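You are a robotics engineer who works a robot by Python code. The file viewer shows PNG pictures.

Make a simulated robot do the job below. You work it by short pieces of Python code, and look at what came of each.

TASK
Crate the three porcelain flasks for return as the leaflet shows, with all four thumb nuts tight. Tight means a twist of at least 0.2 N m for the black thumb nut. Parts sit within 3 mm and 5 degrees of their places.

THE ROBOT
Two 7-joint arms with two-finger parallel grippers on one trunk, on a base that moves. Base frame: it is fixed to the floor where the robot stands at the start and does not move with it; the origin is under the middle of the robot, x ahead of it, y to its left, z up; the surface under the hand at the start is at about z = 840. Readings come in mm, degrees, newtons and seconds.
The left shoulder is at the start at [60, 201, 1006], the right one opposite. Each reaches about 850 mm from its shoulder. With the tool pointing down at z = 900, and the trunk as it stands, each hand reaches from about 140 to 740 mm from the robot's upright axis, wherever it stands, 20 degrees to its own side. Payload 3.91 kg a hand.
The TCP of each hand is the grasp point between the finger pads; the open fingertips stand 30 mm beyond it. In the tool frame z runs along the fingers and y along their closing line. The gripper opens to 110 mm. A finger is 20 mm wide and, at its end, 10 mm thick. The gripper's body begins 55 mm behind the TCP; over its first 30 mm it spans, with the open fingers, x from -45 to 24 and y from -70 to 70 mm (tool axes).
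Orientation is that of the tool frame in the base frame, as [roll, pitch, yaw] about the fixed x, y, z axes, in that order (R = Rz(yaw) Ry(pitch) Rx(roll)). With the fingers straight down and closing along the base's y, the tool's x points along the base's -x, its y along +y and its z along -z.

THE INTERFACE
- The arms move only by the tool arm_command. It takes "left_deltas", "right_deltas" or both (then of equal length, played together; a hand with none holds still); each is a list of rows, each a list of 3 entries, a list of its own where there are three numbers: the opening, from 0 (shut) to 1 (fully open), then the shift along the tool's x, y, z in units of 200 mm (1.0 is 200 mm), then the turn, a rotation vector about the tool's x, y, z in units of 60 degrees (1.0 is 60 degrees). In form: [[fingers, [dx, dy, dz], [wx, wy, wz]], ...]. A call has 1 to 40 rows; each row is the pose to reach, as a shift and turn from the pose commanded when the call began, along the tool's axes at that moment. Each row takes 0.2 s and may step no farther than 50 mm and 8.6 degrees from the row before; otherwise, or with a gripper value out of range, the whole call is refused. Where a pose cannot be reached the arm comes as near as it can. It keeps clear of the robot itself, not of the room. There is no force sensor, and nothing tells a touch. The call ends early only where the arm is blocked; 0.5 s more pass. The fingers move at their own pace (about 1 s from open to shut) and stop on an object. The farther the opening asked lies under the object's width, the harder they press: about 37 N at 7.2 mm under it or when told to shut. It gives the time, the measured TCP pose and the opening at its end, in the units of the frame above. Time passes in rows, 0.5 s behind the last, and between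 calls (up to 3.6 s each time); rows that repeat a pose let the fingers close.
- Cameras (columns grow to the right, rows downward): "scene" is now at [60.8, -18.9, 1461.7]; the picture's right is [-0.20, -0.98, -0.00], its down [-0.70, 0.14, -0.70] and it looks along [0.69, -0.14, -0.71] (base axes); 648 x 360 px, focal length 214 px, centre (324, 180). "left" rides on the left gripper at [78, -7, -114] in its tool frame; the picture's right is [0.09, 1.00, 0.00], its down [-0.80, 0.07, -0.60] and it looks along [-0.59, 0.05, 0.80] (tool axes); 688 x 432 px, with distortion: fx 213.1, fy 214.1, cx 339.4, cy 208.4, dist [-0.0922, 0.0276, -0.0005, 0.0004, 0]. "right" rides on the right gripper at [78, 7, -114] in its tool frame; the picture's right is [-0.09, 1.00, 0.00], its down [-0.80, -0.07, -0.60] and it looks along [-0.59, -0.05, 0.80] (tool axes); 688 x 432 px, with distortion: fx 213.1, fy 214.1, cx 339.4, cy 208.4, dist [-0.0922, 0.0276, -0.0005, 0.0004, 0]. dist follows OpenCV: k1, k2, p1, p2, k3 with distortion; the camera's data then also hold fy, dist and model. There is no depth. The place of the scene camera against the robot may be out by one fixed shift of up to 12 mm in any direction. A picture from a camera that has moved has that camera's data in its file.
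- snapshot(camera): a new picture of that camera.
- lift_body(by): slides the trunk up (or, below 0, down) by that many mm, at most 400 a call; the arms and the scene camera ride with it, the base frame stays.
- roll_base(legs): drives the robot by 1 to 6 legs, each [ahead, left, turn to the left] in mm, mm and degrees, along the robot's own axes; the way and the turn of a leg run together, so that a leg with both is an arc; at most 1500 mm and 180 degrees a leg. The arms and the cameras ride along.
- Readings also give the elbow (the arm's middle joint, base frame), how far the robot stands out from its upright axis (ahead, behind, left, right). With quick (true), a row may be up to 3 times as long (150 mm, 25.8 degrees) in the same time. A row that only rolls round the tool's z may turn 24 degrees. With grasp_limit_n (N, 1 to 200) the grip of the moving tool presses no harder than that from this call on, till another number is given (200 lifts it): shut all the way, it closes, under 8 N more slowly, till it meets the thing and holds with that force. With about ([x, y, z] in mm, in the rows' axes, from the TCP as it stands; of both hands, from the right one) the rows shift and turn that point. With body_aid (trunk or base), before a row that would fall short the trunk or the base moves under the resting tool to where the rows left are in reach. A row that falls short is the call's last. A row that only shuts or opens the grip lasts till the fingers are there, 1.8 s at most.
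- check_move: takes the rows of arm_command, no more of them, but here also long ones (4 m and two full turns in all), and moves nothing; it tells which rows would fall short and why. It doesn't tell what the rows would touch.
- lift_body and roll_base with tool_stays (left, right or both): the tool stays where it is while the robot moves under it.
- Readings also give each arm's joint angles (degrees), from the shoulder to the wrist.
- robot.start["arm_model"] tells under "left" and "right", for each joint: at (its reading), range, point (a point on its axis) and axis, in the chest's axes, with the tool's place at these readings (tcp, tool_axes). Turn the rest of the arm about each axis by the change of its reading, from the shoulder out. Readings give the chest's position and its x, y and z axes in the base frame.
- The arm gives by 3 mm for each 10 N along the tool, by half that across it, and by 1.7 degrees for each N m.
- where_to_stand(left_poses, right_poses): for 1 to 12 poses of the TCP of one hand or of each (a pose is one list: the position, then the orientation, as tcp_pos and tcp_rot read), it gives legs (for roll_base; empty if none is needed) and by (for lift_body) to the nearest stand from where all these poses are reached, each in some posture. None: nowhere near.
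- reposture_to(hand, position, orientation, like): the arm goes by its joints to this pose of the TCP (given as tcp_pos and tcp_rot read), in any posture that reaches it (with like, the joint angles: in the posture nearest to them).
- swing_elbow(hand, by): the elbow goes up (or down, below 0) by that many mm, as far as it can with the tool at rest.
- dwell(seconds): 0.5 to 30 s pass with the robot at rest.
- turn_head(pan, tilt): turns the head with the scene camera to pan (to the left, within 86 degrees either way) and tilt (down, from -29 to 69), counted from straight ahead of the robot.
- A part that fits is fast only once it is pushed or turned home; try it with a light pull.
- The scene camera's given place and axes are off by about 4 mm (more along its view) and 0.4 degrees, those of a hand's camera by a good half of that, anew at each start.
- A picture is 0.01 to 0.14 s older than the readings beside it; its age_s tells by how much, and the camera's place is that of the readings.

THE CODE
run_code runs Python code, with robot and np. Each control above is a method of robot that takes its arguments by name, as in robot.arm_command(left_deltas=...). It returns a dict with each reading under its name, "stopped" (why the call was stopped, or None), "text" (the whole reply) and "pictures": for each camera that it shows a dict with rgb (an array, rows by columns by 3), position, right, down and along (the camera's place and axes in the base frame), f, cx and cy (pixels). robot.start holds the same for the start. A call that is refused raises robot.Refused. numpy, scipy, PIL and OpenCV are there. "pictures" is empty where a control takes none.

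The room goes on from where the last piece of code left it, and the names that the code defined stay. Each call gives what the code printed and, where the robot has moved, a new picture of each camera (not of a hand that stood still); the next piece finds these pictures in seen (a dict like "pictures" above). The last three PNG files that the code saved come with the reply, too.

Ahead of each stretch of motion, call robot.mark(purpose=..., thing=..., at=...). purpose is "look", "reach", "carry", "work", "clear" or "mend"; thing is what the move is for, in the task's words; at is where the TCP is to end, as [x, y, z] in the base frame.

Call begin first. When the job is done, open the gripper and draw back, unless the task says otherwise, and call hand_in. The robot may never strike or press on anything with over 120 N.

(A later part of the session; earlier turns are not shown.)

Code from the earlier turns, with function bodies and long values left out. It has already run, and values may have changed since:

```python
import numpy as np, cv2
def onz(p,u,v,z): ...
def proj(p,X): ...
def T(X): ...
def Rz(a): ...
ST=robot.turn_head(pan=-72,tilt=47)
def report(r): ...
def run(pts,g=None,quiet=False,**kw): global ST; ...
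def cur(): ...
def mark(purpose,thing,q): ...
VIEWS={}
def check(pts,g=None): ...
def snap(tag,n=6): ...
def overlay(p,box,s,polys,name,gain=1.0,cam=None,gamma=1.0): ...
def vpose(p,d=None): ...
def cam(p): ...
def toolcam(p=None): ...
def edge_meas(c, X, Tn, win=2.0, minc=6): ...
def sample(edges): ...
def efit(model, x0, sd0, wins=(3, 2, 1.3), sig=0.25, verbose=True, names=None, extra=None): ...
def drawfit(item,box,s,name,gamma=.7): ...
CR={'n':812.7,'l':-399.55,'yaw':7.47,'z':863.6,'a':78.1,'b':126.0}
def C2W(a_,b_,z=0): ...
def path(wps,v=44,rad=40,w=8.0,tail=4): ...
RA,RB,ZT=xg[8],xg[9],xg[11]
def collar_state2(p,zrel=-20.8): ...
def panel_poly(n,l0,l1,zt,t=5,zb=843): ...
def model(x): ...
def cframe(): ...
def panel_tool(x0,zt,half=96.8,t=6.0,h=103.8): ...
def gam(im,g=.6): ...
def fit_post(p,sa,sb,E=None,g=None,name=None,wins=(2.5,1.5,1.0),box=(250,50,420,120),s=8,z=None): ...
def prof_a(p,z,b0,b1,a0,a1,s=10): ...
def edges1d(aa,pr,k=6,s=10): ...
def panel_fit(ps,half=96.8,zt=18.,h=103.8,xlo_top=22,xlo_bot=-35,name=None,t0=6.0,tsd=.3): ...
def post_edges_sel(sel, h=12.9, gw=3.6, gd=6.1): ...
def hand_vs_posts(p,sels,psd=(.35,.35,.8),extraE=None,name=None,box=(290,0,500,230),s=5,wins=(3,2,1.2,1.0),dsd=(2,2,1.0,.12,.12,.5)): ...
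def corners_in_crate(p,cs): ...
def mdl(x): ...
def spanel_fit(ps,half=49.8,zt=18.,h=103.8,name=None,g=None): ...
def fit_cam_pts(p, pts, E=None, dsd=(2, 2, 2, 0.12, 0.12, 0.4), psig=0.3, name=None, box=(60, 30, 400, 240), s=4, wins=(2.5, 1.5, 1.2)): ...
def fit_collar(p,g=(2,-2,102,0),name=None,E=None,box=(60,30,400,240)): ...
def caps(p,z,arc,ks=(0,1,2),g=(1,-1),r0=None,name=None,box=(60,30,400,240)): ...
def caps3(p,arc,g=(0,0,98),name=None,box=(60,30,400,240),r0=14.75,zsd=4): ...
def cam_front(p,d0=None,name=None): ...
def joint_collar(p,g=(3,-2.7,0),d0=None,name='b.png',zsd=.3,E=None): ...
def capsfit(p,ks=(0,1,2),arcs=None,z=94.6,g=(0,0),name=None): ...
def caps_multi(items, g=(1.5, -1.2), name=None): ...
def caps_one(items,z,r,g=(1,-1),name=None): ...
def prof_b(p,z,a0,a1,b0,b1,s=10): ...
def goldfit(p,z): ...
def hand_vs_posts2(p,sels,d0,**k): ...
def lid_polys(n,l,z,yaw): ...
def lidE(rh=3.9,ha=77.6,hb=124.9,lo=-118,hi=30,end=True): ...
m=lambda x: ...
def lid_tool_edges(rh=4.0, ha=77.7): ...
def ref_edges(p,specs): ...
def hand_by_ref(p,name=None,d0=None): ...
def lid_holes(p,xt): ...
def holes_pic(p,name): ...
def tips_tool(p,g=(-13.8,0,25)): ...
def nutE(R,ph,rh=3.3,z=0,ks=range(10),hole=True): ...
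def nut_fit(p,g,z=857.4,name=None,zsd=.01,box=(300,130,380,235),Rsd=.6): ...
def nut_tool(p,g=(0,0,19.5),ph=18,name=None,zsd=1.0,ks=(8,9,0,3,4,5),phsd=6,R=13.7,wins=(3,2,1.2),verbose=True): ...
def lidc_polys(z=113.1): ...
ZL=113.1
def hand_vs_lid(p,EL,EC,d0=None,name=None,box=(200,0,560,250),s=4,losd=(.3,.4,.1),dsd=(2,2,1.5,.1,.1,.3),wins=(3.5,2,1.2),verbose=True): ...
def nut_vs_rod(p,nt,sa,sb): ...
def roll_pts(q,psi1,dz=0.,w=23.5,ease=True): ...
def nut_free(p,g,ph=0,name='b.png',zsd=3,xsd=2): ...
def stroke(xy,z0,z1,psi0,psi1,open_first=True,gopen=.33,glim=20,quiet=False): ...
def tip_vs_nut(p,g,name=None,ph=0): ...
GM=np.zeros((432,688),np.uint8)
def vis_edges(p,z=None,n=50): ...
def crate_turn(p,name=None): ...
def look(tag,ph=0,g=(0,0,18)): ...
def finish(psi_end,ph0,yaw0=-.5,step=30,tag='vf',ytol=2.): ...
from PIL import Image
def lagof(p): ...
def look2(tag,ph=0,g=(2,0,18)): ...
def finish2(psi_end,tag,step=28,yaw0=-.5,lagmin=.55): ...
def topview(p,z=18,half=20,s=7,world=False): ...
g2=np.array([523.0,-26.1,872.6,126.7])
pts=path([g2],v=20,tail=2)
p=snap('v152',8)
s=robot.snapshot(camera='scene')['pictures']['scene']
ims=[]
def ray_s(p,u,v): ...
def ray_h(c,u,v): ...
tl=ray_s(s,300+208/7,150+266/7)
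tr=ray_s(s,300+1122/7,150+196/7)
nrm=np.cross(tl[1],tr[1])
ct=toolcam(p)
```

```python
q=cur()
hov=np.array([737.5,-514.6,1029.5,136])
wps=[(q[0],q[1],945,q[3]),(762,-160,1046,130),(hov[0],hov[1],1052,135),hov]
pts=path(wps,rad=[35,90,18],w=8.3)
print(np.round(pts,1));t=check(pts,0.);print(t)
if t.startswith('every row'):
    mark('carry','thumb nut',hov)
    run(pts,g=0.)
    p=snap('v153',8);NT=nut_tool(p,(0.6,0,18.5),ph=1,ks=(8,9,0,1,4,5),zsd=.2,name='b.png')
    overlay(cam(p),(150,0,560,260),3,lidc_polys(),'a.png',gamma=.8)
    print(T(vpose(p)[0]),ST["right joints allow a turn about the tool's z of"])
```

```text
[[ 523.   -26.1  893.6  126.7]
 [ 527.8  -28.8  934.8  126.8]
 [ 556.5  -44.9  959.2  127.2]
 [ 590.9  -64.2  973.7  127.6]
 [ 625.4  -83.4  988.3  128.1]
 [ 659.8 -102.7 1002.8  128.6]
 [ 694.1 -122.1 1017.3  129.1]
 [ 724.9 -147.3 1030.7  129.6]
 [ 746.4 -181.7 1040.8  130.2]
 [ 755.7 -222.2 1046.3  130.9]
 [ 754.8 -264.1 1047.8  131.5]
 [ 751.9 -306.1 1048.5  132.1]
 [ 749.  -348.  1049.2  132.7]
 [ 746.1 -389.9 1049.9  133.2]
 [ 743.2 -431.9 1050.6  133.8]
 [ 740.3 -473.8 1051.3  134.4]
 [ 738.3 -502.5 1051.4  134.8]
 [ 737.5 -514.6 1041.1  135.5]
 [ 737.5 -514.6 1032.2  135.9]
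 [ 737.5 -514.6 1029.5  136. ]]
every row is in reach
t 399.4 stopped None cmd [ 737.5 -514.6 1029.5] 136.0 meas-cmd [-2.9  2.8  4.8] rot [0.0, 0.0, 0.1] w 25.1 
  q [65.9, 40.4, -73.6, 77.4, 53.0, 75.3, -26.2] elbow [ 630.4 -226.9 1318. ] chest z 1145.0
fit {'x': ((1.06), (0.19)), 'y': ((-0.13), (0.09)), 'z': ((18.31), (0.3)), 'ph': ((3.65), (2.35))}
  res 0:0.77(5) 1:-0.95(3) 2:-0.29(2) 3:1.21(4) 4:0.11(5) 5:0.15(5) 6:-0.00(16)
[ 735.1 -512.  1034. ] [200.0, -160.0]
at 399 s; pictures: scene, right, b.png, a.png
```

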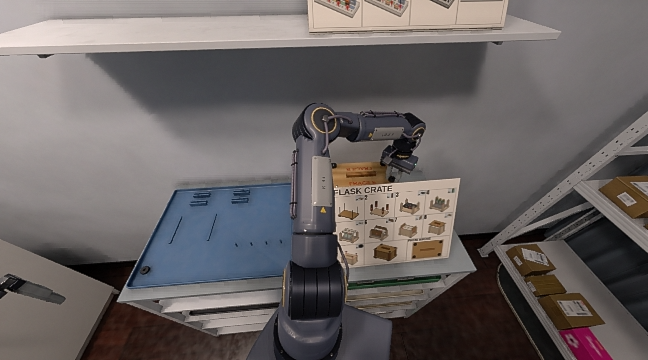

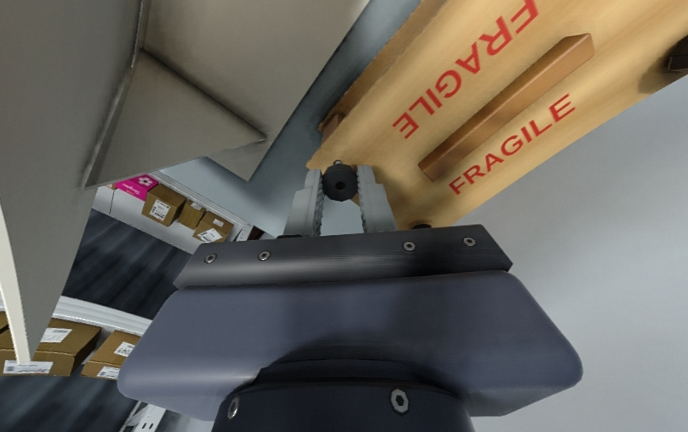

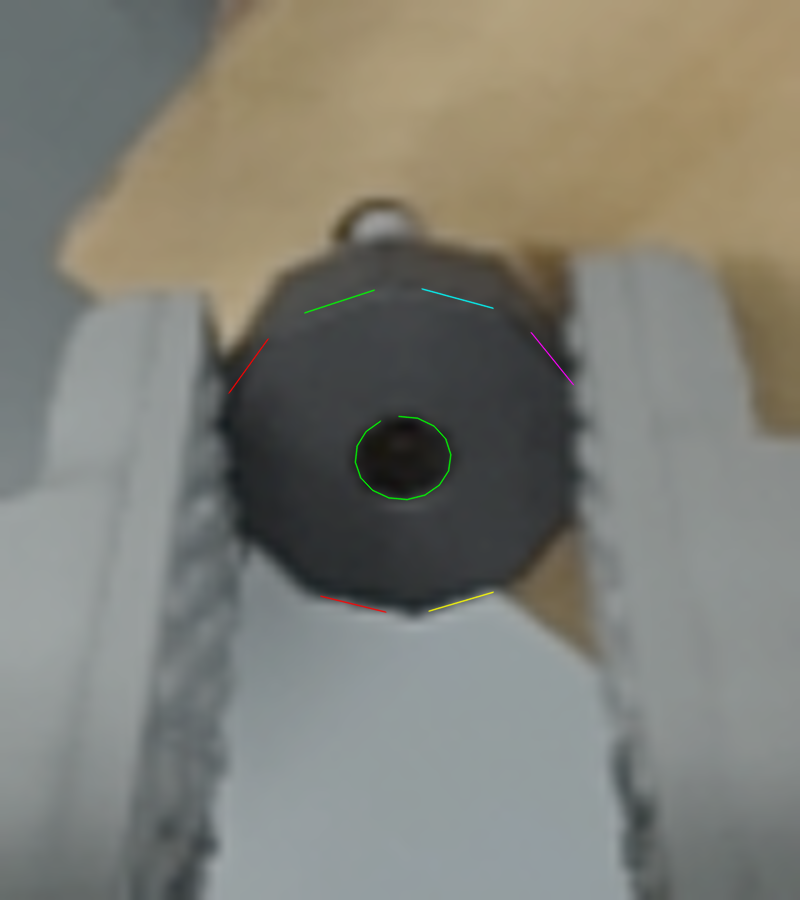

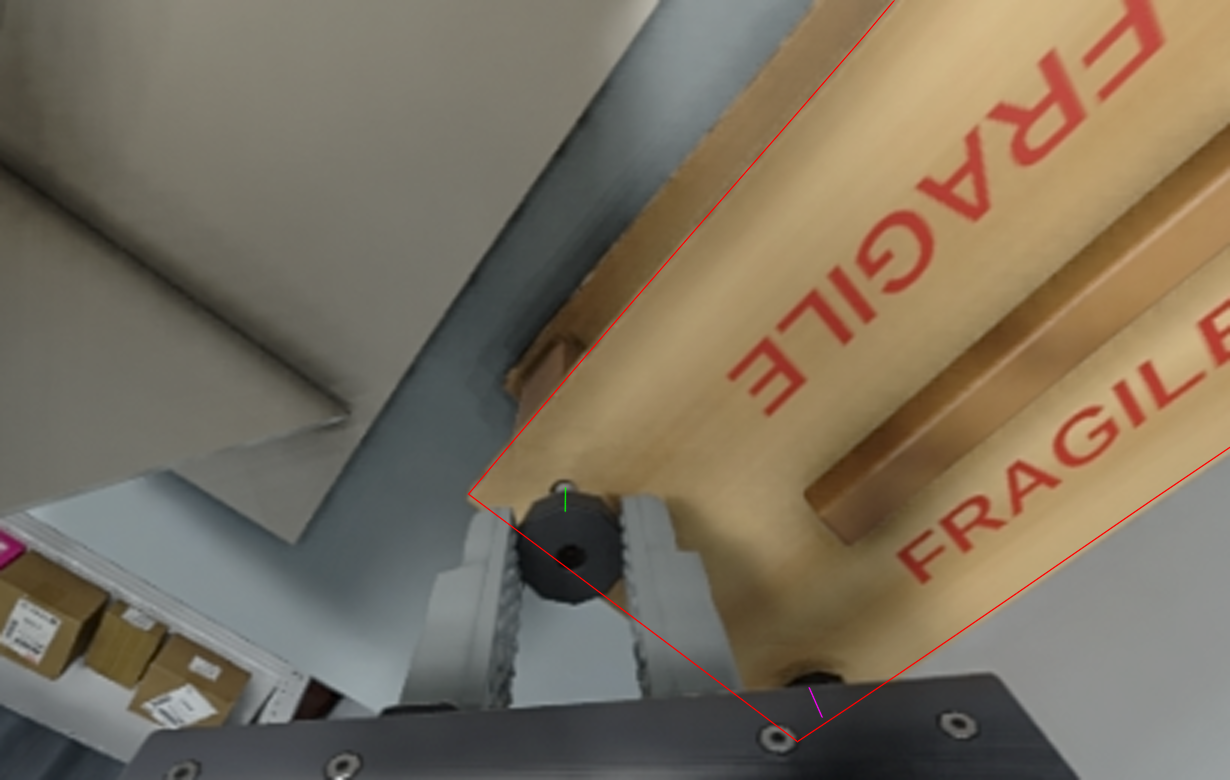

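```python
LO=np.array([-.45,-.15,.05])
EL3=[('s',(-77.7,-122,0),(-77.7,-20,0),40),('s',(77.7,-90,0),(77.7,90,0),50),('s',(-76,-125.,0),(-71.5,-125.,0),5),('s',(-36,-125.,0),(-27,-125.,0),8),('c',(-RA,-RB,0),4,80,190,10)]
lo=hand_vs_lid(p,EL3,None,d0=np.zeros(6),name='a.png',box=(280,60,500,240),s=6,losd=(.05,.05,.05),dsd=(2,2,1,.07,.07,.3))
NT=np.array([.95,-.13,18.4,2])
X=nut_vs_rod(p,NT,-1,-1)
```

```text
fit {'dx': ((0.86), (0.15)), 'dy': ((1.17), (0.27)), 'dz': ((-2.21), (0.37)), 'rx': ((-0.13), (0.1)), 'ry': ((0.07), (0.12)), 'rz': ((-0.0), (0.1)), 'la': ((-0.45), (0.05)), 'lb': ((-0.15), (0.05)), 'lyaw': ((0.05), (0.05))}
  res 0:0.10(40) 1:-0.02(49) 2:0.78(5) 3:- 4:0.92(10)
nut bottom - rod tip (a,b,z) [2.36, 1.38, 6.07] tcp-cmd [-1.8  3.9  2.3]
at 399 s; pictures: a.png
```

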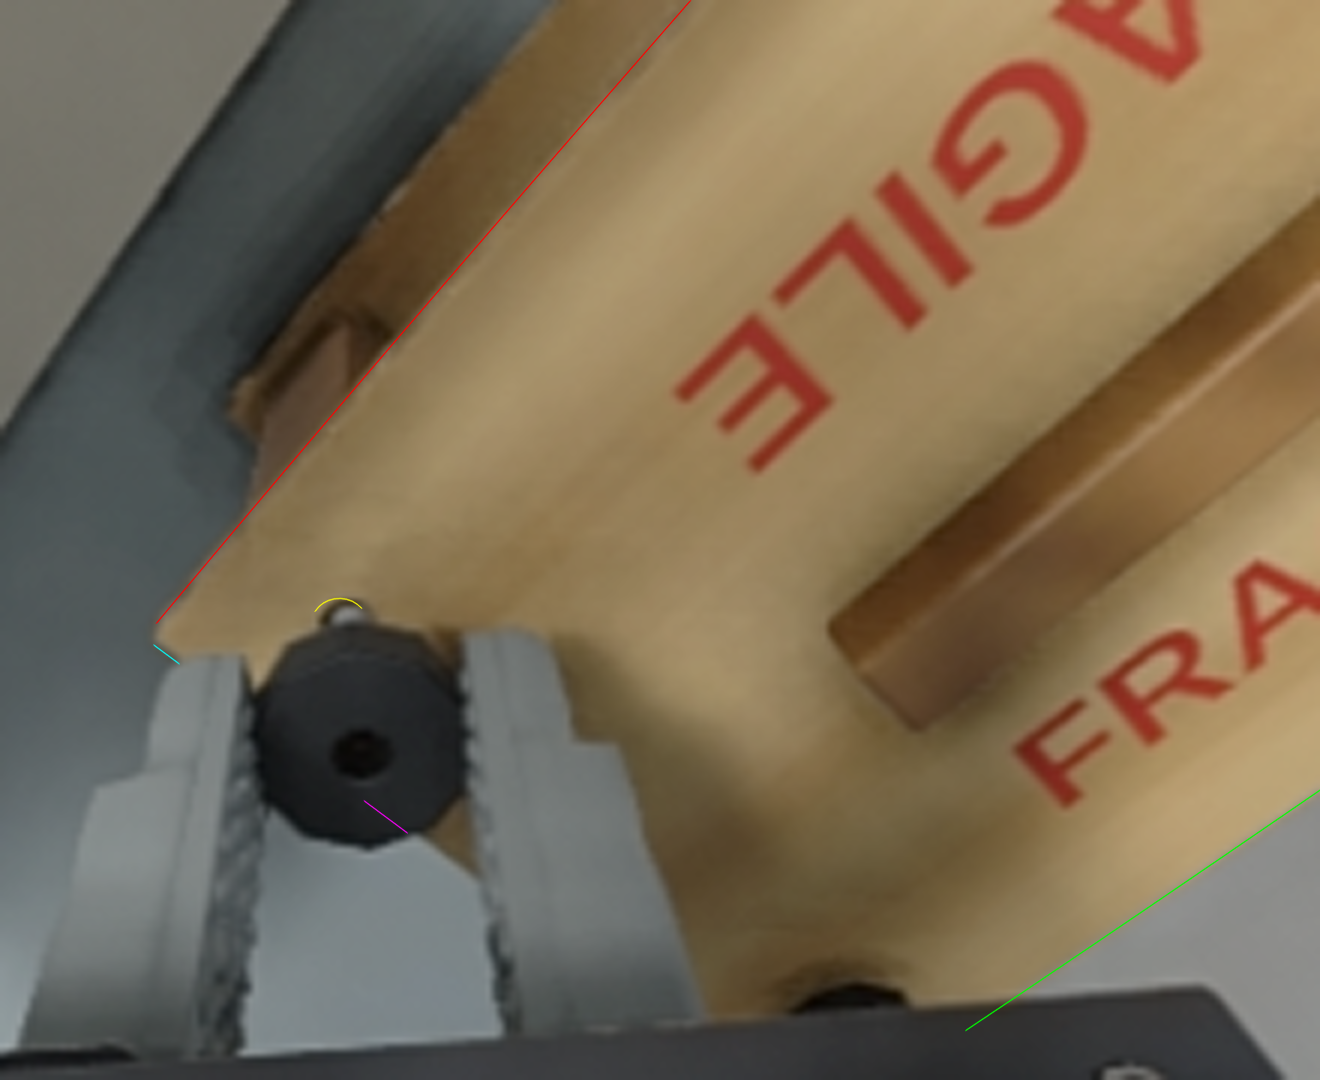

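```python
EL3=[('s',(-77.7,-122,-6),(-77.7,-20,-6),40),('s',(77.7,-85,0),(77.7,90,0),50),('s',(-76,-125.,0),(-71.5,-125.,0),5),('s',(-23,-125.,0),(-11,-125.,0),10),('c',(-RA,-RB,0),4,80,190,10)]
lo=hand_vs_lid(p,EL3,None,d0=np.zeros(6),name='a.png',box=(290,120,420,240),s=9,losd=(.05,.05,.05),dsd=(2,2,1,.07,.07,.3))
X=nut_vs_rod(p,NT,-1,-1)
```

```text
fit {'dx': ((-0.34), (0.12)), 'dy': ((1.07), (0.18)), 'dz': ((-1.28), (0.23)), 'rx': ((-0.08), (0.07)), 'ry': ((0.02), (0.07)), 'rz': ((0.08), (0.08)), 'la': ((-0.45), (0.05)), 'lb': ((-0.15), (0.05)), 'lyaw': ((0.05), (0.05))}
  res 0:0.07(40) 1:0.00(49) 2:0.02(5) 3:0.05(9) 4:0.10(10)
nut bottom - rod tip (a,b,z) [1.23, 1.05, 6.99] tcp-cmd [-3.   3.5  3.2]
at 399 s; pictures: a.png
```

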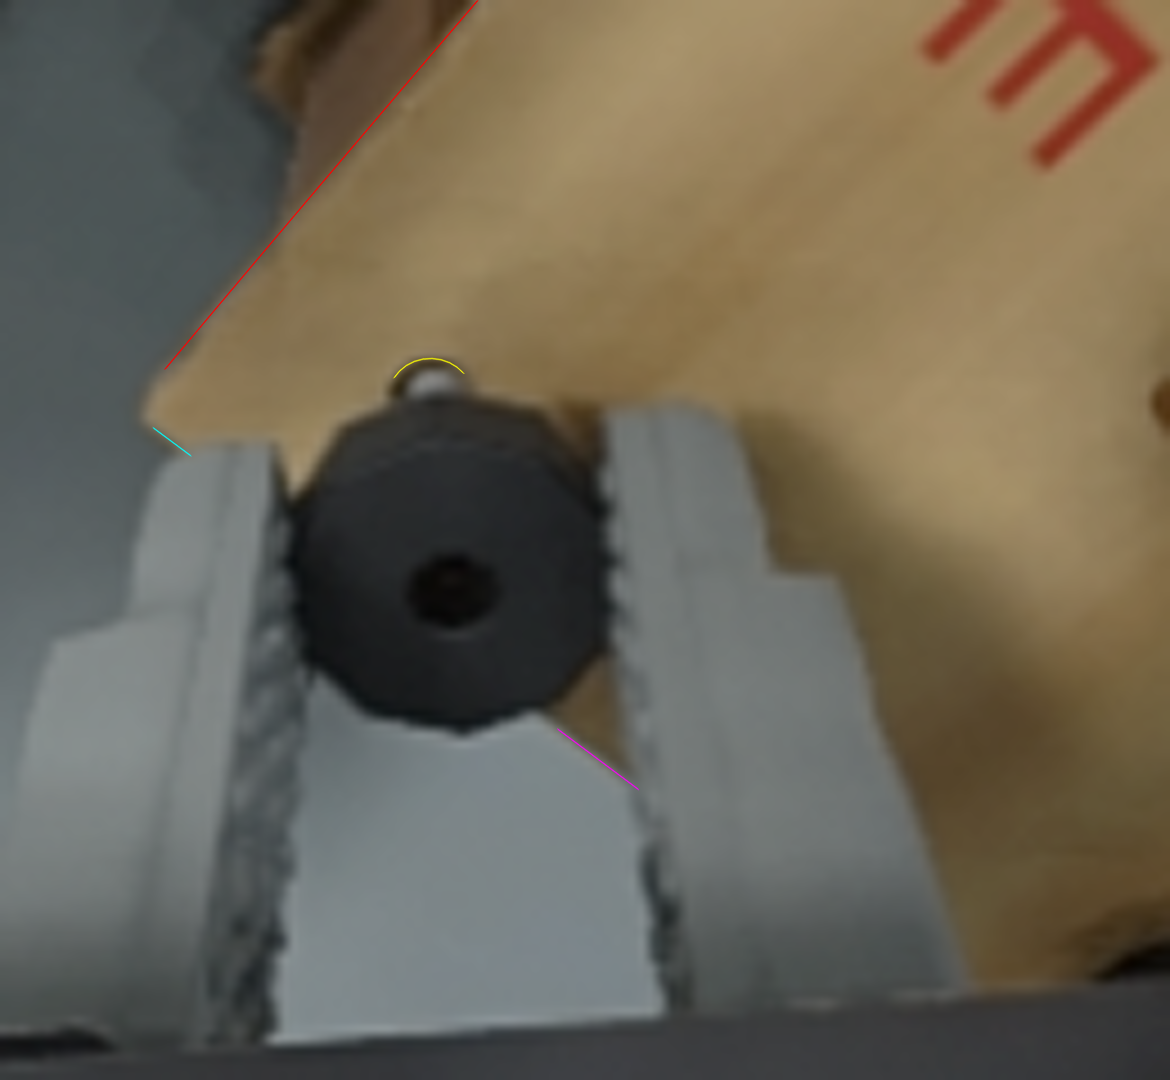

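```python
q1=np.array([736.2,-515.6,1024.3,136])
mark('carry','thumb nut',q1)
run(path([q1],v=6,tail=1),g=0.)
p=snap('v154',8)
lo=hand_vs_lid(p,EL3,None,d0=VIEWS['v153']['d'],name='a.png',box=(290,120,420,240),s=7,losd=(.05,.05,.05),dsd=(2,2,1,.07,.07,.3))
X=nut_vs_rod(p,NT,-1,-1)
```

```text
t 400.1 stopped None cmd [ 736.2 -515.6 1024.3] 136.0 meas-cmd [-4.4  2.8  3.9] rot [0.0, -0.1, 0.1] w 25.1 
  q [66.3, 40.7, -73.1, 77.8, 53.3, 74.7, -26.6] elbow [ 629.7 -229.3 1316.5] chest z 1145.0
fit {'dx': ((0.05), (0.11)), 'dy': ((0.33), (0.17)), 'dz': ((0.4), (0.23)), 'rx': ((-0.1), (0.06)), 'ry': ((0.02), (0.07)), 'rz': ((0.09), (0.07)), 'la': ((-0.45), (0.05)), 'lb': ((-0.15), (0.05)), 'lyaw': ((0.05), (0.05))}
  res 0:0.06(33) 1:-0.01(47) 2:1.12(3) 3:0.08(9) 4:0.16(10)
nut bottom - rod tip (a,b,z) [-0.53, -0.03, 2.7] tcp-cmd [-3.4  3.4  4.1]
at 400 s; pictures: scene, right, a.png
```

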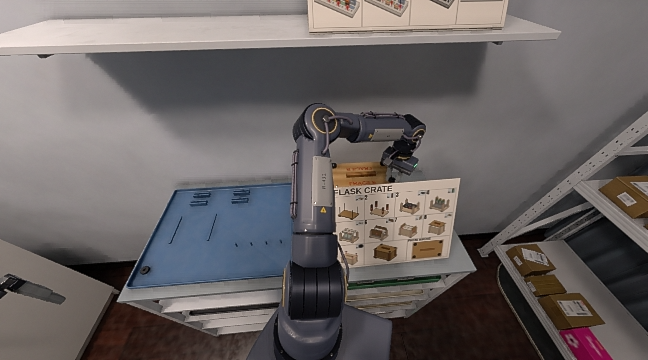

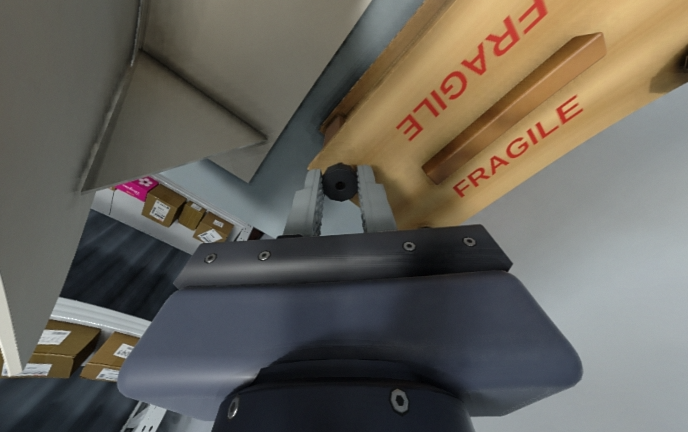

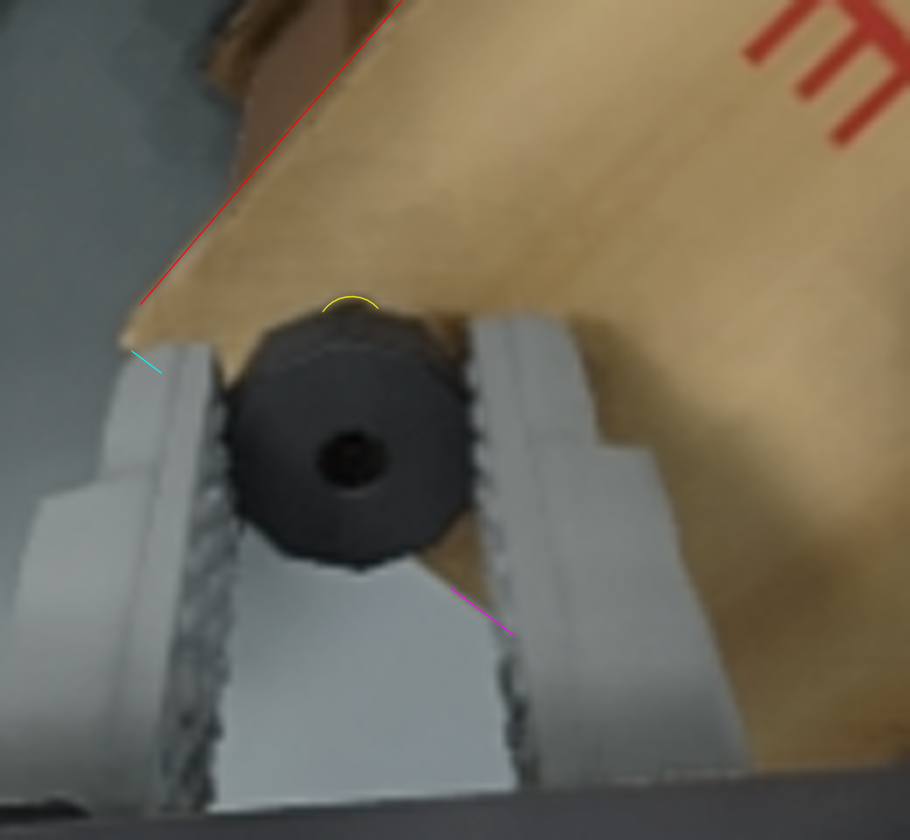

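```python
XY=(736.6,-515.6)
mark('carry','thumb nut',np.r_[XY,1011])
run([np.r_[XY,1022.5,136],np.r_[XY,1019.5,136],np.r_[XY,1016,136]],g=0.)
p=snap('v155',8)
lo=hand_vs_lid(p,[EL3[0],EL3[1],EL3[3]],None,d0=VIEWS['v154']['d'],name='a.png',box=(290,120,420,240),s=7,losd=(.05,.05,.05),dsd=(2,2,1.5,.07,.07,.3))
NT2=nut_tool(p,NT[:3],ph=2,ks=(8,9,0,1,4,5),zsd=.3)
X=nut_vs_rod(p,NT,-1,-1)
```

```text
t 401.1 stopped None cmd [ 736.6 -515.6 1016. ] 136.0 meas-cmd [-2.8  2.6  2.8] rot [0.0, -0.1, 0.1] w 25.1 
  q [66.8, 41.5, -72.3, 78.0, 53.9, 73.9, -26.9] elbow [ 632.4 -231.4 1312.1] chest z 1145.0
fit {'dx': ((-0.58), (0.11)), 'dy': ((1.24), (0.2)), 'dz': ((-0.34), (0.23)), 'rx': ((-0.08), (0.06)), 'ry': ((0.02), (0.07)), 'rz': ((0.07), (0.08)), 'la': ((-0.45), (0.05)), 'lb': ((-0.15), (0.05)), 'lyaw': ((0.05), (0.05))}
  res 0:0.02(29) 1:-0.01(44) 2:0.04(8)
fit {'x': ((1.09), (0.23)), 'y': ((-0.04), (0.09)), 'z': ((18.19), (0.36)), 'ph': ((-2.22), (2.5))}
  res 0:-0.55(5) 1:-1.15(1) 2:0.35(4) 3:-0.75(5) 4:0.31(5) 5:0.05(5) 6:0.08(16)
nut bottom - rod tip (a,b,z) [-0.23, -0.19, -6.55] tcp-cmd [-3.5  3.3  3.2]
at 401 s; pictures: scene, right, a.png
```

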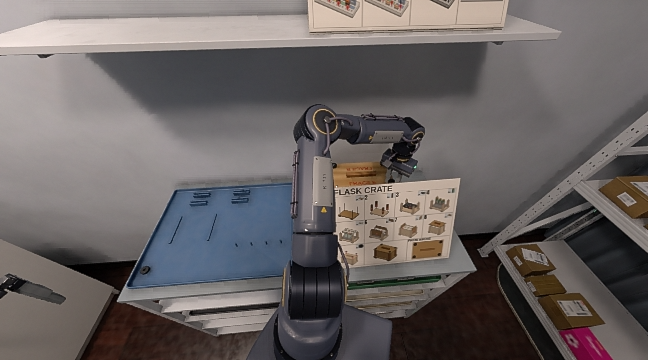

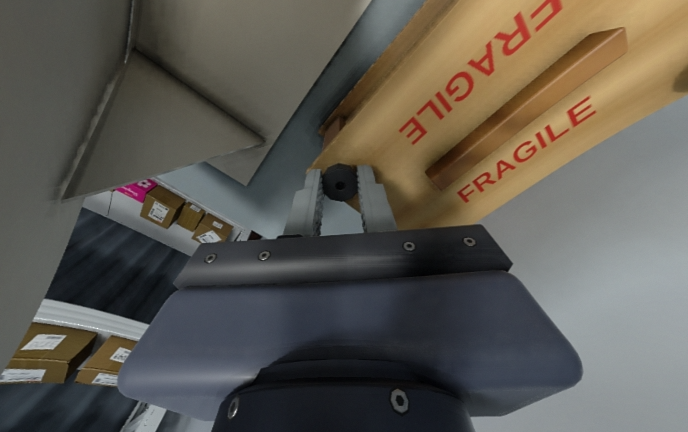

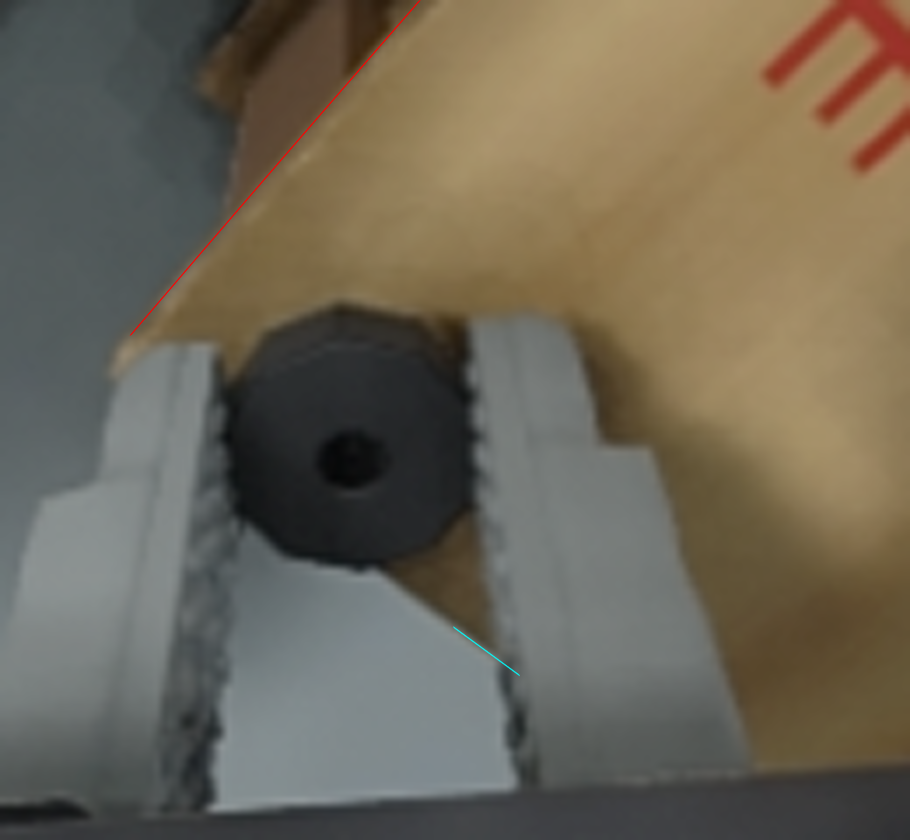

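```python
XY0=np.array([736.1,-514.7])
def ecc(pts,XY0,e):
    return [np.r_[XY0-e*np.array([np.cos(np.radians(a[3])),np.sin(np.radians(a[3]))]),a[2],a[3]] for a in pts]
top=np.r_[XY0,1009.6,136]
pts=ecc([np.r_[XY0,1012.5,136],top]+roll_pts(top,-50,dz=-.7),XY0,.9)
t=check(pts,0.);print(t)
if t.startswith('every row'):
    mark('work','thumb nut',pts[-1])
    run(pts,g=0.)
    lg,x,xc,im=look2('v156')
    Image.fromarray(im).save('a.png')
```

```text
every row is in reach
t 403.7 stopped None cmd [ 735.5 -514.  1008.9] -50.0 meas-cmd [-1.8  2.   5.1] rot [0.1, -0.5, -0.1] w 25.1 
  q [63.8, 56.2, -93.1, 79.2, 74.1, 86.9, 151.7] elbow [ 665.5 -204.7 1232.2] chest z 1145.4
psi -50.0 lag -0.15 nut x,y,z,ph,tip [ 1.2 -0.4 18.  -6.1 -3.3] r 0.43 crate a,b,yaw [ 1.7 -3.2 -0.3] w 25.1 tcp-cmd [-1.9  2.3  6. ]
at 404 s; pictures: scene, right, a.png
```

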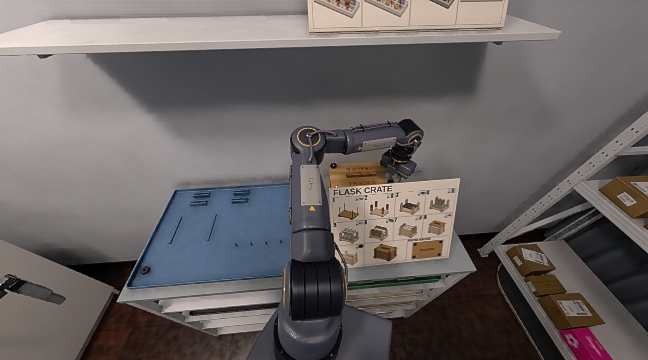

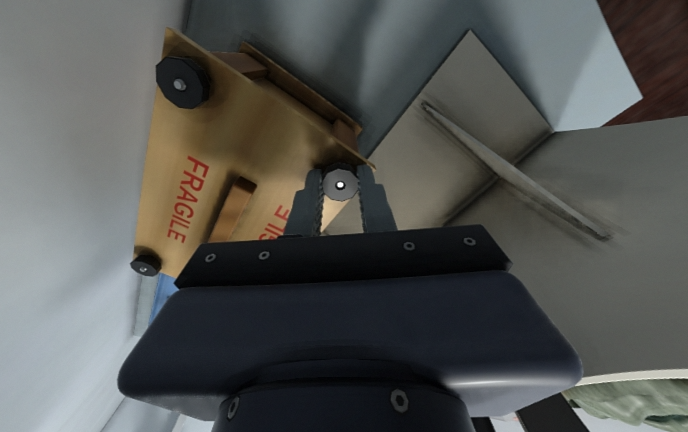

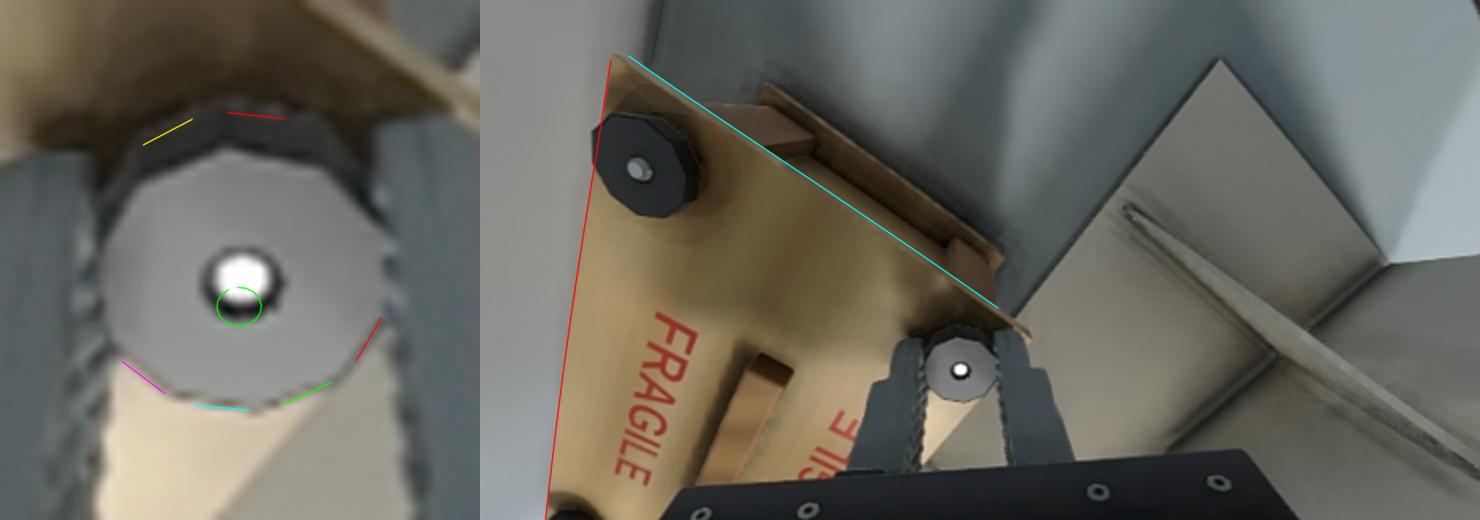

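```python
XY=(735.9,-514.5)
mark('work','thumb nut',np.r_[XY,1007.3])
for k in range(3):
    stroke(XY,1008.3,1007.3,130,-50,glim=20,quiet=True)
    lg,x,xc,im=look2('v157_%d'%k)
Image.fromarray(np.hstack([topview(VIEWS[t]) for t in ['v156','v157_0','v157_1','v157_2']])).save('a.png')
report(ST)
```

```text
psi -50.0 lag 0.07 nut x,y,z,ph,tip [  0.5  -0.3  18.  -12.9   1.3] r 0.42 crate a,b,yaw [ 0.3 -2.5 -0.4] w 23.9 tcp-cmd [-3.4  3.7  5.5]
psi -50.0 lag 0.18 nut x,y,z,ph,tip [ -0.8  -0.5  18.  -14.7   0.8] r 0.54 crate a,b,yaw [ 0.3 -4.3 -0.3] w 23.7 tcp-cmd [-2.2  0.8  5.7]
psi -50.0 lag 0.0 nut x,y,z,ph,tip [ -0.1  -0.5  18.  -13.4   0.1] r 0.52 crate a,b,yaw [ 0.1 -2.7 -0.1] w 23.7 tcp-cmd [-2.7  2.7  4.2]
t 421.9 stopped None cmd [ 735.9 -514.5 1007.3] -50.0 meas-cmd [-2.2  1.5  4.2] rot [0.0, -0.2, 0.0] w 23.7 
  q [64.2, 57.0, -93.1, 78.9, 74.8, 87.1, 151.5] elbow [ 668.9 -206.5 1232.7] chest z 1146.4
at 422 s; pictures: scene, a.png
```

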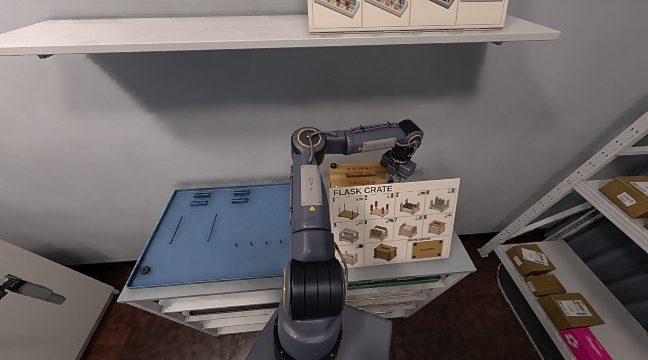

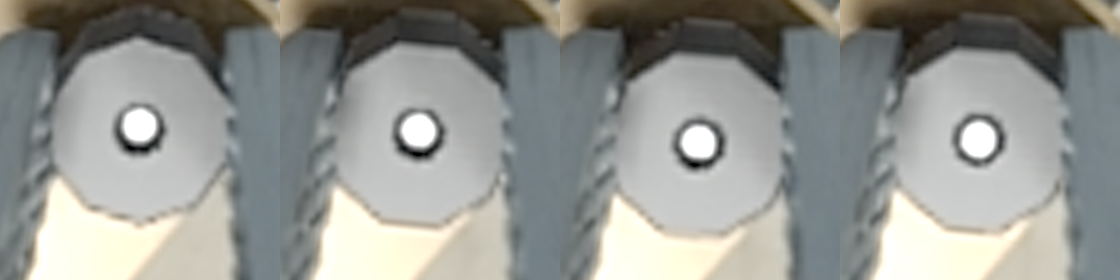

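```python
XY=(735.9,-514.4)
for k in range(4):
    stroke(XY,1008.2,1007.3,130,-50,glim=20 if k<3 else 28,quiet=True)
    lg,x,xc,im=look2('v158_%d'%k)
    if lg>.4: break
Image.fromarray(np.hstack([topview(VIEWS['v158_%d'%j]) for j in range(k+1)])).save('a.png')
report(ST)
```

```text
psi -50.0 lag 0.26 nut x,y,z,ph,tip [  0.3  -0.4  18.  -13.7  -0.7] r 0.38 crate a,b,yaw [ 0.7 -2.9 -0.1] w 23.7 tcp-cmd [-1.9  2.3  5.3]
psi -50.0 lag 0.54 nut x,y,z,ph,tip [  0.3  -0.3  18.  -12.2  -0.7] r 0.51 crate a,b,yaw [ 0.8 -3.1 -0.4] w 23.7 tcp-cmd [-2.3  2.4  4.8]
t 434.3 stopped None cmd [ 735.9 -514.4 1007.3] -50.0 meas-cmd [-2.3  1.3  4.7] rot [-0.1, -0.4, 0.6] w 23.7 
  q [64.0, 57.1, -93.6, 79.1, 74.9, 87.3, 151.0] elbow [ 666.4 -206.7 1231. ] chest z 1145.9
at 434 s; pictures: scene, a.png
```

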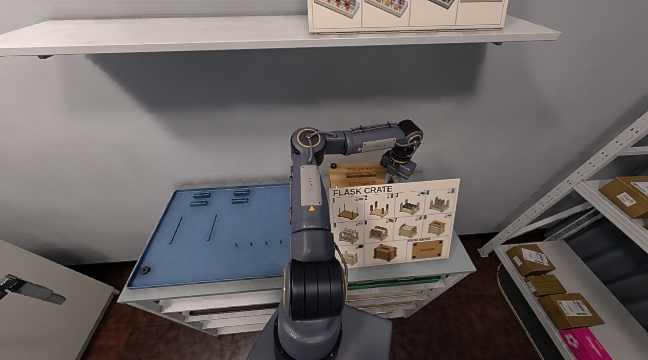

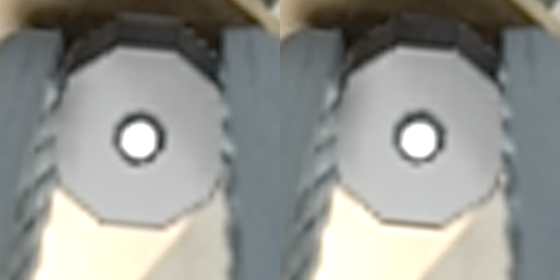

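```python
def tip_glare(p):
    c=toolcam(p);u=np.linspace(-20,20,400);A,B=np.meshgrid(u,u)
    X=np.stack([-B.ravel(),A.ravel(),np.full(A.size,18.)],1);uv=proj(c,X).astype(np.float32)
    im=cv2.remap(p['f32'].mean(2),uv[:,0].reshape(A.shape),uv[:,1].reshape(A.shape),cv2.INTER_CUBIC)
    best=None
    for gx in(-1,0,1):
      for ph in(0,-13):
        def m(x):
            X,Tn,ID=sample(nutE(13.7,x[3],ks=(8,9,0,1,4,5),hole=False));return [(c,X+x[:3],Tn,ID)]
        x=efit(m,[gx,0,18,ph],[2,1,.01,8],wins=(2,1.2,1),verbose=False)
        X,Tn,ID=m(x)[0][1:];mm,nn,ok=edge_meas(c,X,Tn,1.);r=np.where(ok,np.abs(((proj(c,X)-mm)*nn).sum(1)),1.).mean()
        if best is None or r<best[0]: best=(r,x)
    r,x=best
    w=np.clip(im-170,0,None)*((A**2+B**2)<36);cx=-(w*B).sum()/w.sum();cy=(w*A).sum()/w.sum()
    return np.round([x[0],x[1],x[3],r,cx,cy,(cx-x[0])*132/78.],2)
for t in ['v156','v157_0','v157_1','v157_2','v158_0','v158_1']: print(t,tip_glare(VIEWS[t]),round(lagof(VIEWS[t]),2),VIEWS[t]['st']['right_joint angles'][-1],VIEWS[t]['st']['right_tcp_rot'])
p=VIEWS['v158_1']
overlay(cam(p),(120,10,420,290),4,lidc_polys(),'a.png',gamma=.7)
Image.fromarray(np.hstack([topview(VIEWS[t],half=10,s=12) for t in ['v156','v157_0','v157_1','v157_2','v158_0','v158_1']])).save('b.png')
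```

```text
v156 [ 0.9 -0.1 -1.9  0.2  2.1 -0.   2. ] -0.15 151.7 [-179.9, -0.5, -63.1]
v157_0 [  0.4  -0.3 -12.3   0.1   1.3  -0.1   1.5] 0.07 151.3 [-179.7, -0.4, -62.9]
v157_1 [ -1.   -0.2 -13.9   0.3  -0.4  -0.1   1.1] 0.18 151.4 [179.9, -0.5, -62.8]
v157_2 [ -0.3  -0.2 -13.7   0.2  -0.   -0.2   0.5] 0.0 151.5 [-180.0, -0.2, -63.0]
v158_0 [ -0.   -0.2 -11.9   0.2  -0.1  -0.1  -0.1] 0.26 151.4 [179.9, -0.2, -62.7]
v158_1 [  0.1  -0.3 -12.8   0.2  -0.1  -0.1  -0.3] 0.54 151.0 [179.9, -0.4, -62.4]
at 434 s; pictures: a.png, b.png
```

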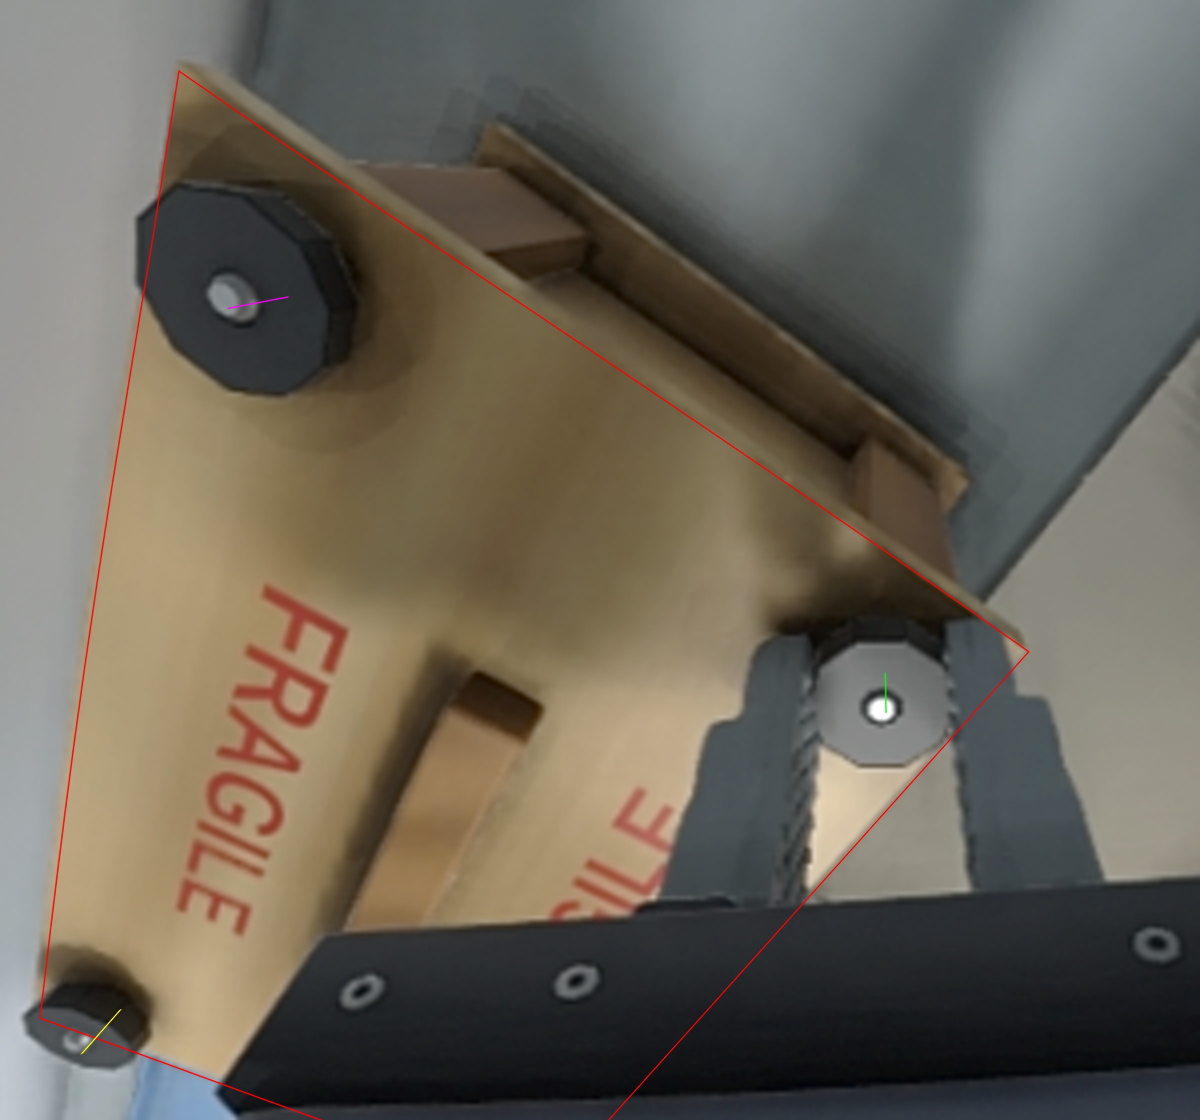

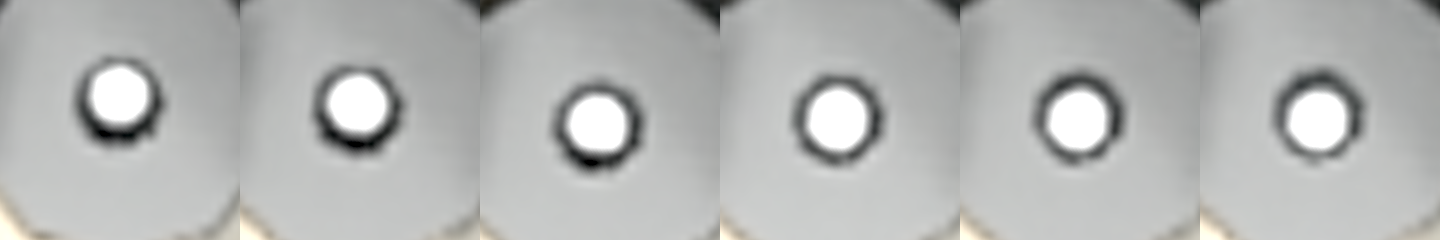

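```python
ims=[]
for t in ['v143','v146','v148_2','v149_2','v150']:
    pp=VIEWS[t];c=cam(pp);uv=proj(c,np.array([C2W(-RA,-RB,ZL+7)]))[0];u,v=int(uv[0]),int(uv[1])
    ims.append(cv2.resize(np.array(overlay(c,(u-20,v-20,u+20,v+20),7,[],None,gamma=.8)),(280,280)))
Image.fromarray(np.hstack(ims)).save('a.png')
def proud(t,sa,sb,arc):
    pp=VIEWS[t];c=cam(pp)
    X1,T1,I1=sample([('c',(0,0,0),4,arc[0],arc[1],14)]);X2,T2,I2=sample([('c',(0,0,0),2.0,0,360,14)]);M=Rz(CR['yaw']-13)
    def m(x):
        o=C2W(sa*RA+x[0],sb*RB+x[1],ZT)
        return [(c,np.vstack([X1@M.T+o+[x[3],x[4],-x[2]],X2@M.T+o]),np.vstack([T1@M.T,T2@M.T]),np.r_[I1,I2+1])]
    x=efit(m,[0,0,15.2,0,0],[2,2,2,.3,.3],wins=(2.5,1.5,1),names='a b proud ox oy'.split())
    return drawfit(m(x)[0],(lambda u,v:(u-20,v-20,u+20,v+20))(*proj(c,np.array([C2W(sa*RA,sb*RB,ZL+7)]))[0].astype(int)),7,None,gamma=.8)
Image.fromarray(np.hstack([proud('v143',-1,-1,(250,400)),proud('v149_2',-1,-1,(-40,120)),proud('v150',-1,-1,(-40,120))])).save('b.png')
```

```text
fit {'a': ((-0.03), (0.1)), 'b': ((0.0), (0.09)), 'proud': ((15.49), (0.44)), 'ox': ((-0.11), (0.24)), 'oy': ((-0.13), (0.26))}
  res 0:0.02(14) 1:0.03(14)
fit {'a': ((0.7), (0.09)), 'b': ((-0.08), (0.13)), 'proud': ((14.61), (0.42)), 'ox': ((0.06), (0.3)), 'oy': ((-0.71), (0.33))}
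  res 0:0.23(12) 1:0.03(11)
fit {'a': ((0.65), (0.18)), 'b': ((-0.04), (0.14)), 'proud': ((14.99), (0.38)), 'ox': ((0.03), (0.3)), 'oy': ((-0.85), (0.26))}
  res 0:0.06(13) 1:-0.10(8)
at 434 s; pictures: a.png, b.png
```

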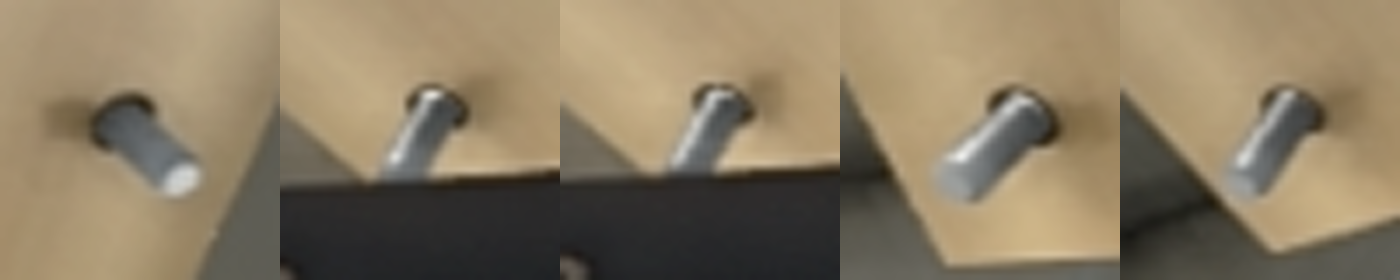

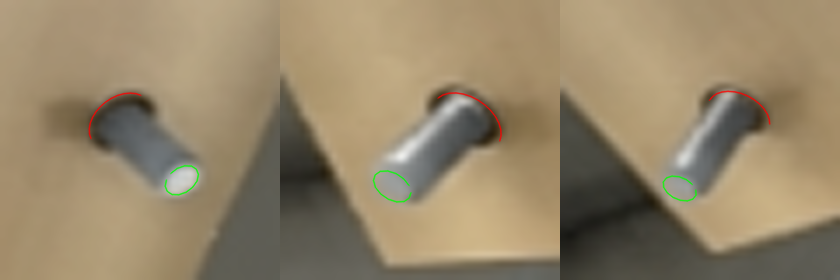

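```python
def plan(p,z,x0,x1,y0,y1,s=2):
    # view on the plane tool z, x up, y right
    c=toolcam(p);A,B=np.meshgrid(np.linspace(y0,y1,int((y1-y0)*s)),np.linspace(x1,x0,int((x1-x0)*s)))
    uv=proj(c,np.stack([B.ravel(),A.ravel(),np.full(A.size,z)],1)).astype(np.float32)
    mk=GM[np.clip(uv[:,1].astype(int),0,431),np.clip(uv[:,0].astype(int),0,687)].reshape(A.shape)==0
    mk&=((uv[:,0]>3)&(uv[:,0]<684)&(uv[:,1]>3)&(uv[:,1]<428)).reshape(A.shape)
    return cv2.remap(p['f32'].mean(2),uv[:,0].reshape(A.shape),uv[:,1].reshape(A.shape),cv2.INTER_CUBIC),cv2.erode(mk.astype(np.uint8),np.ones((9,9),np.uint8))
def relyaw(pa,pb,z,box):
    a,mk=plan(pa,z,*box);b,_=plan(pb,z,*box)
    f=lambda im:cv2.GaussianBlur(im,(0,0),1.2)-cv2.GaussianBlur(im,(0,0),8)
    M=np.eye(2,3,dtype=np.float32)
    cc,M=cv2.findTransformECC(f(a),f(b),M,cv2.MOTION_EUCLIDEAN,(3,200,1e-6),mk,1)
    return round(float(np.degrees(np.arctan2(M[1,0],M[0,0]))),2),round(cc,3)
ref=VIEWS['v157_2']
for t in ['v156','v157_0','v157_1','v157_2','v158_0','v158_1']:
    print(t,'crate',relyaw(ref,VIEWS[t],34,(-200,30,-200,-30)),'table',relyaw(ref,VIEWS[t],170,(-120,120,60,330)),round(lagof(VIEWS[t]),2))
a,_=plan(VIEWS['v158_0'],34,-200,100,-220,200);b,_=plan(VIEWS['v158_1'],34,-200,100,-220,200)
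Image.fromarray(np.clip(128+3*(a-b),0,255).astype(np.uint8)).save('a.png')
```

```text
v156 crate (0.0, 0.939) table (-0.12, 0.89) -0.15
v157_0 crate (0.35, 0.961) table (0.31, 0.976) 0.07
v157_1 crate (0.4, 0.996) table (0.32, 0.925) 0.18
v157_2 crate (0.0, 1.0) table (0.0, 1.0) 0.0
v158_0 crate (0.25, 0.996) table (0.15, 0.969) 0.26
v158_1 crate (0.87, 0.989) table (0.69, 0.908) 0.54
at 434 s; pictures: a.png
```

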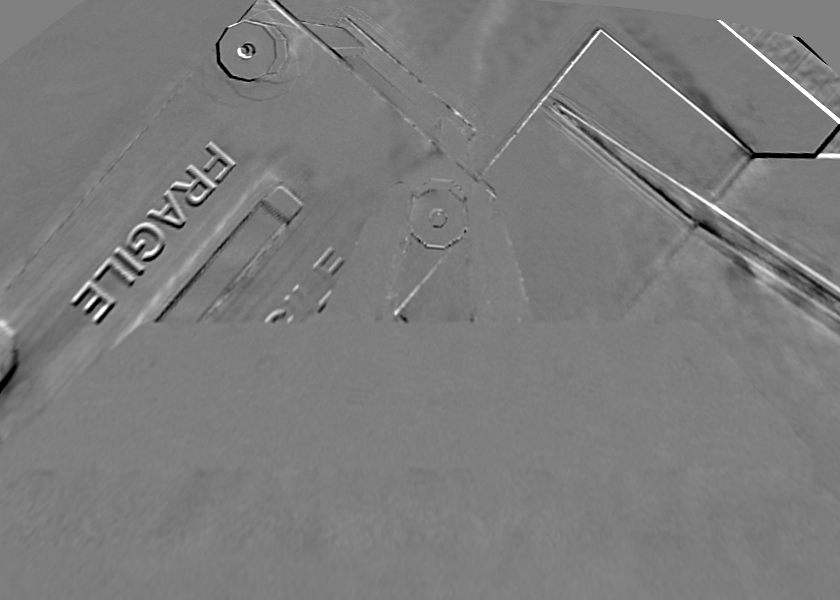

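```python
stroke(XY,1008.2,1008.1,130,100,glim=28,quiet=True)
lg,x,xc,im=look2('v159',ph=-8)
Image.fromarray(im).save('a.png');report(ST)
```

```text
psi 100.0 lag 0.06 nut x,y,z,ph,tip [  1.2  -0.   18.  -14.2  -1.3] r 0.24 crate a,b,yaw [-0.5 -0.7 -0.2] w 23.6 tcp-cmd [-3.6  2.8  3.4]
t 439.0 stopped None cmd [ 735.9 -514.4 1008.1] 100.0 meas-cmd [-3.9  2.6  3.6] rot [0.0, 0.1, 0.1] w 23.6 
  q [64.7, 46.6, -79.6, 78.9, 61.1, 77.1, 5.9] elbow [ 647.8 -218.3 1288.1] chest z 1144.6
at 439 s; pictures: scene, right, a.png
```

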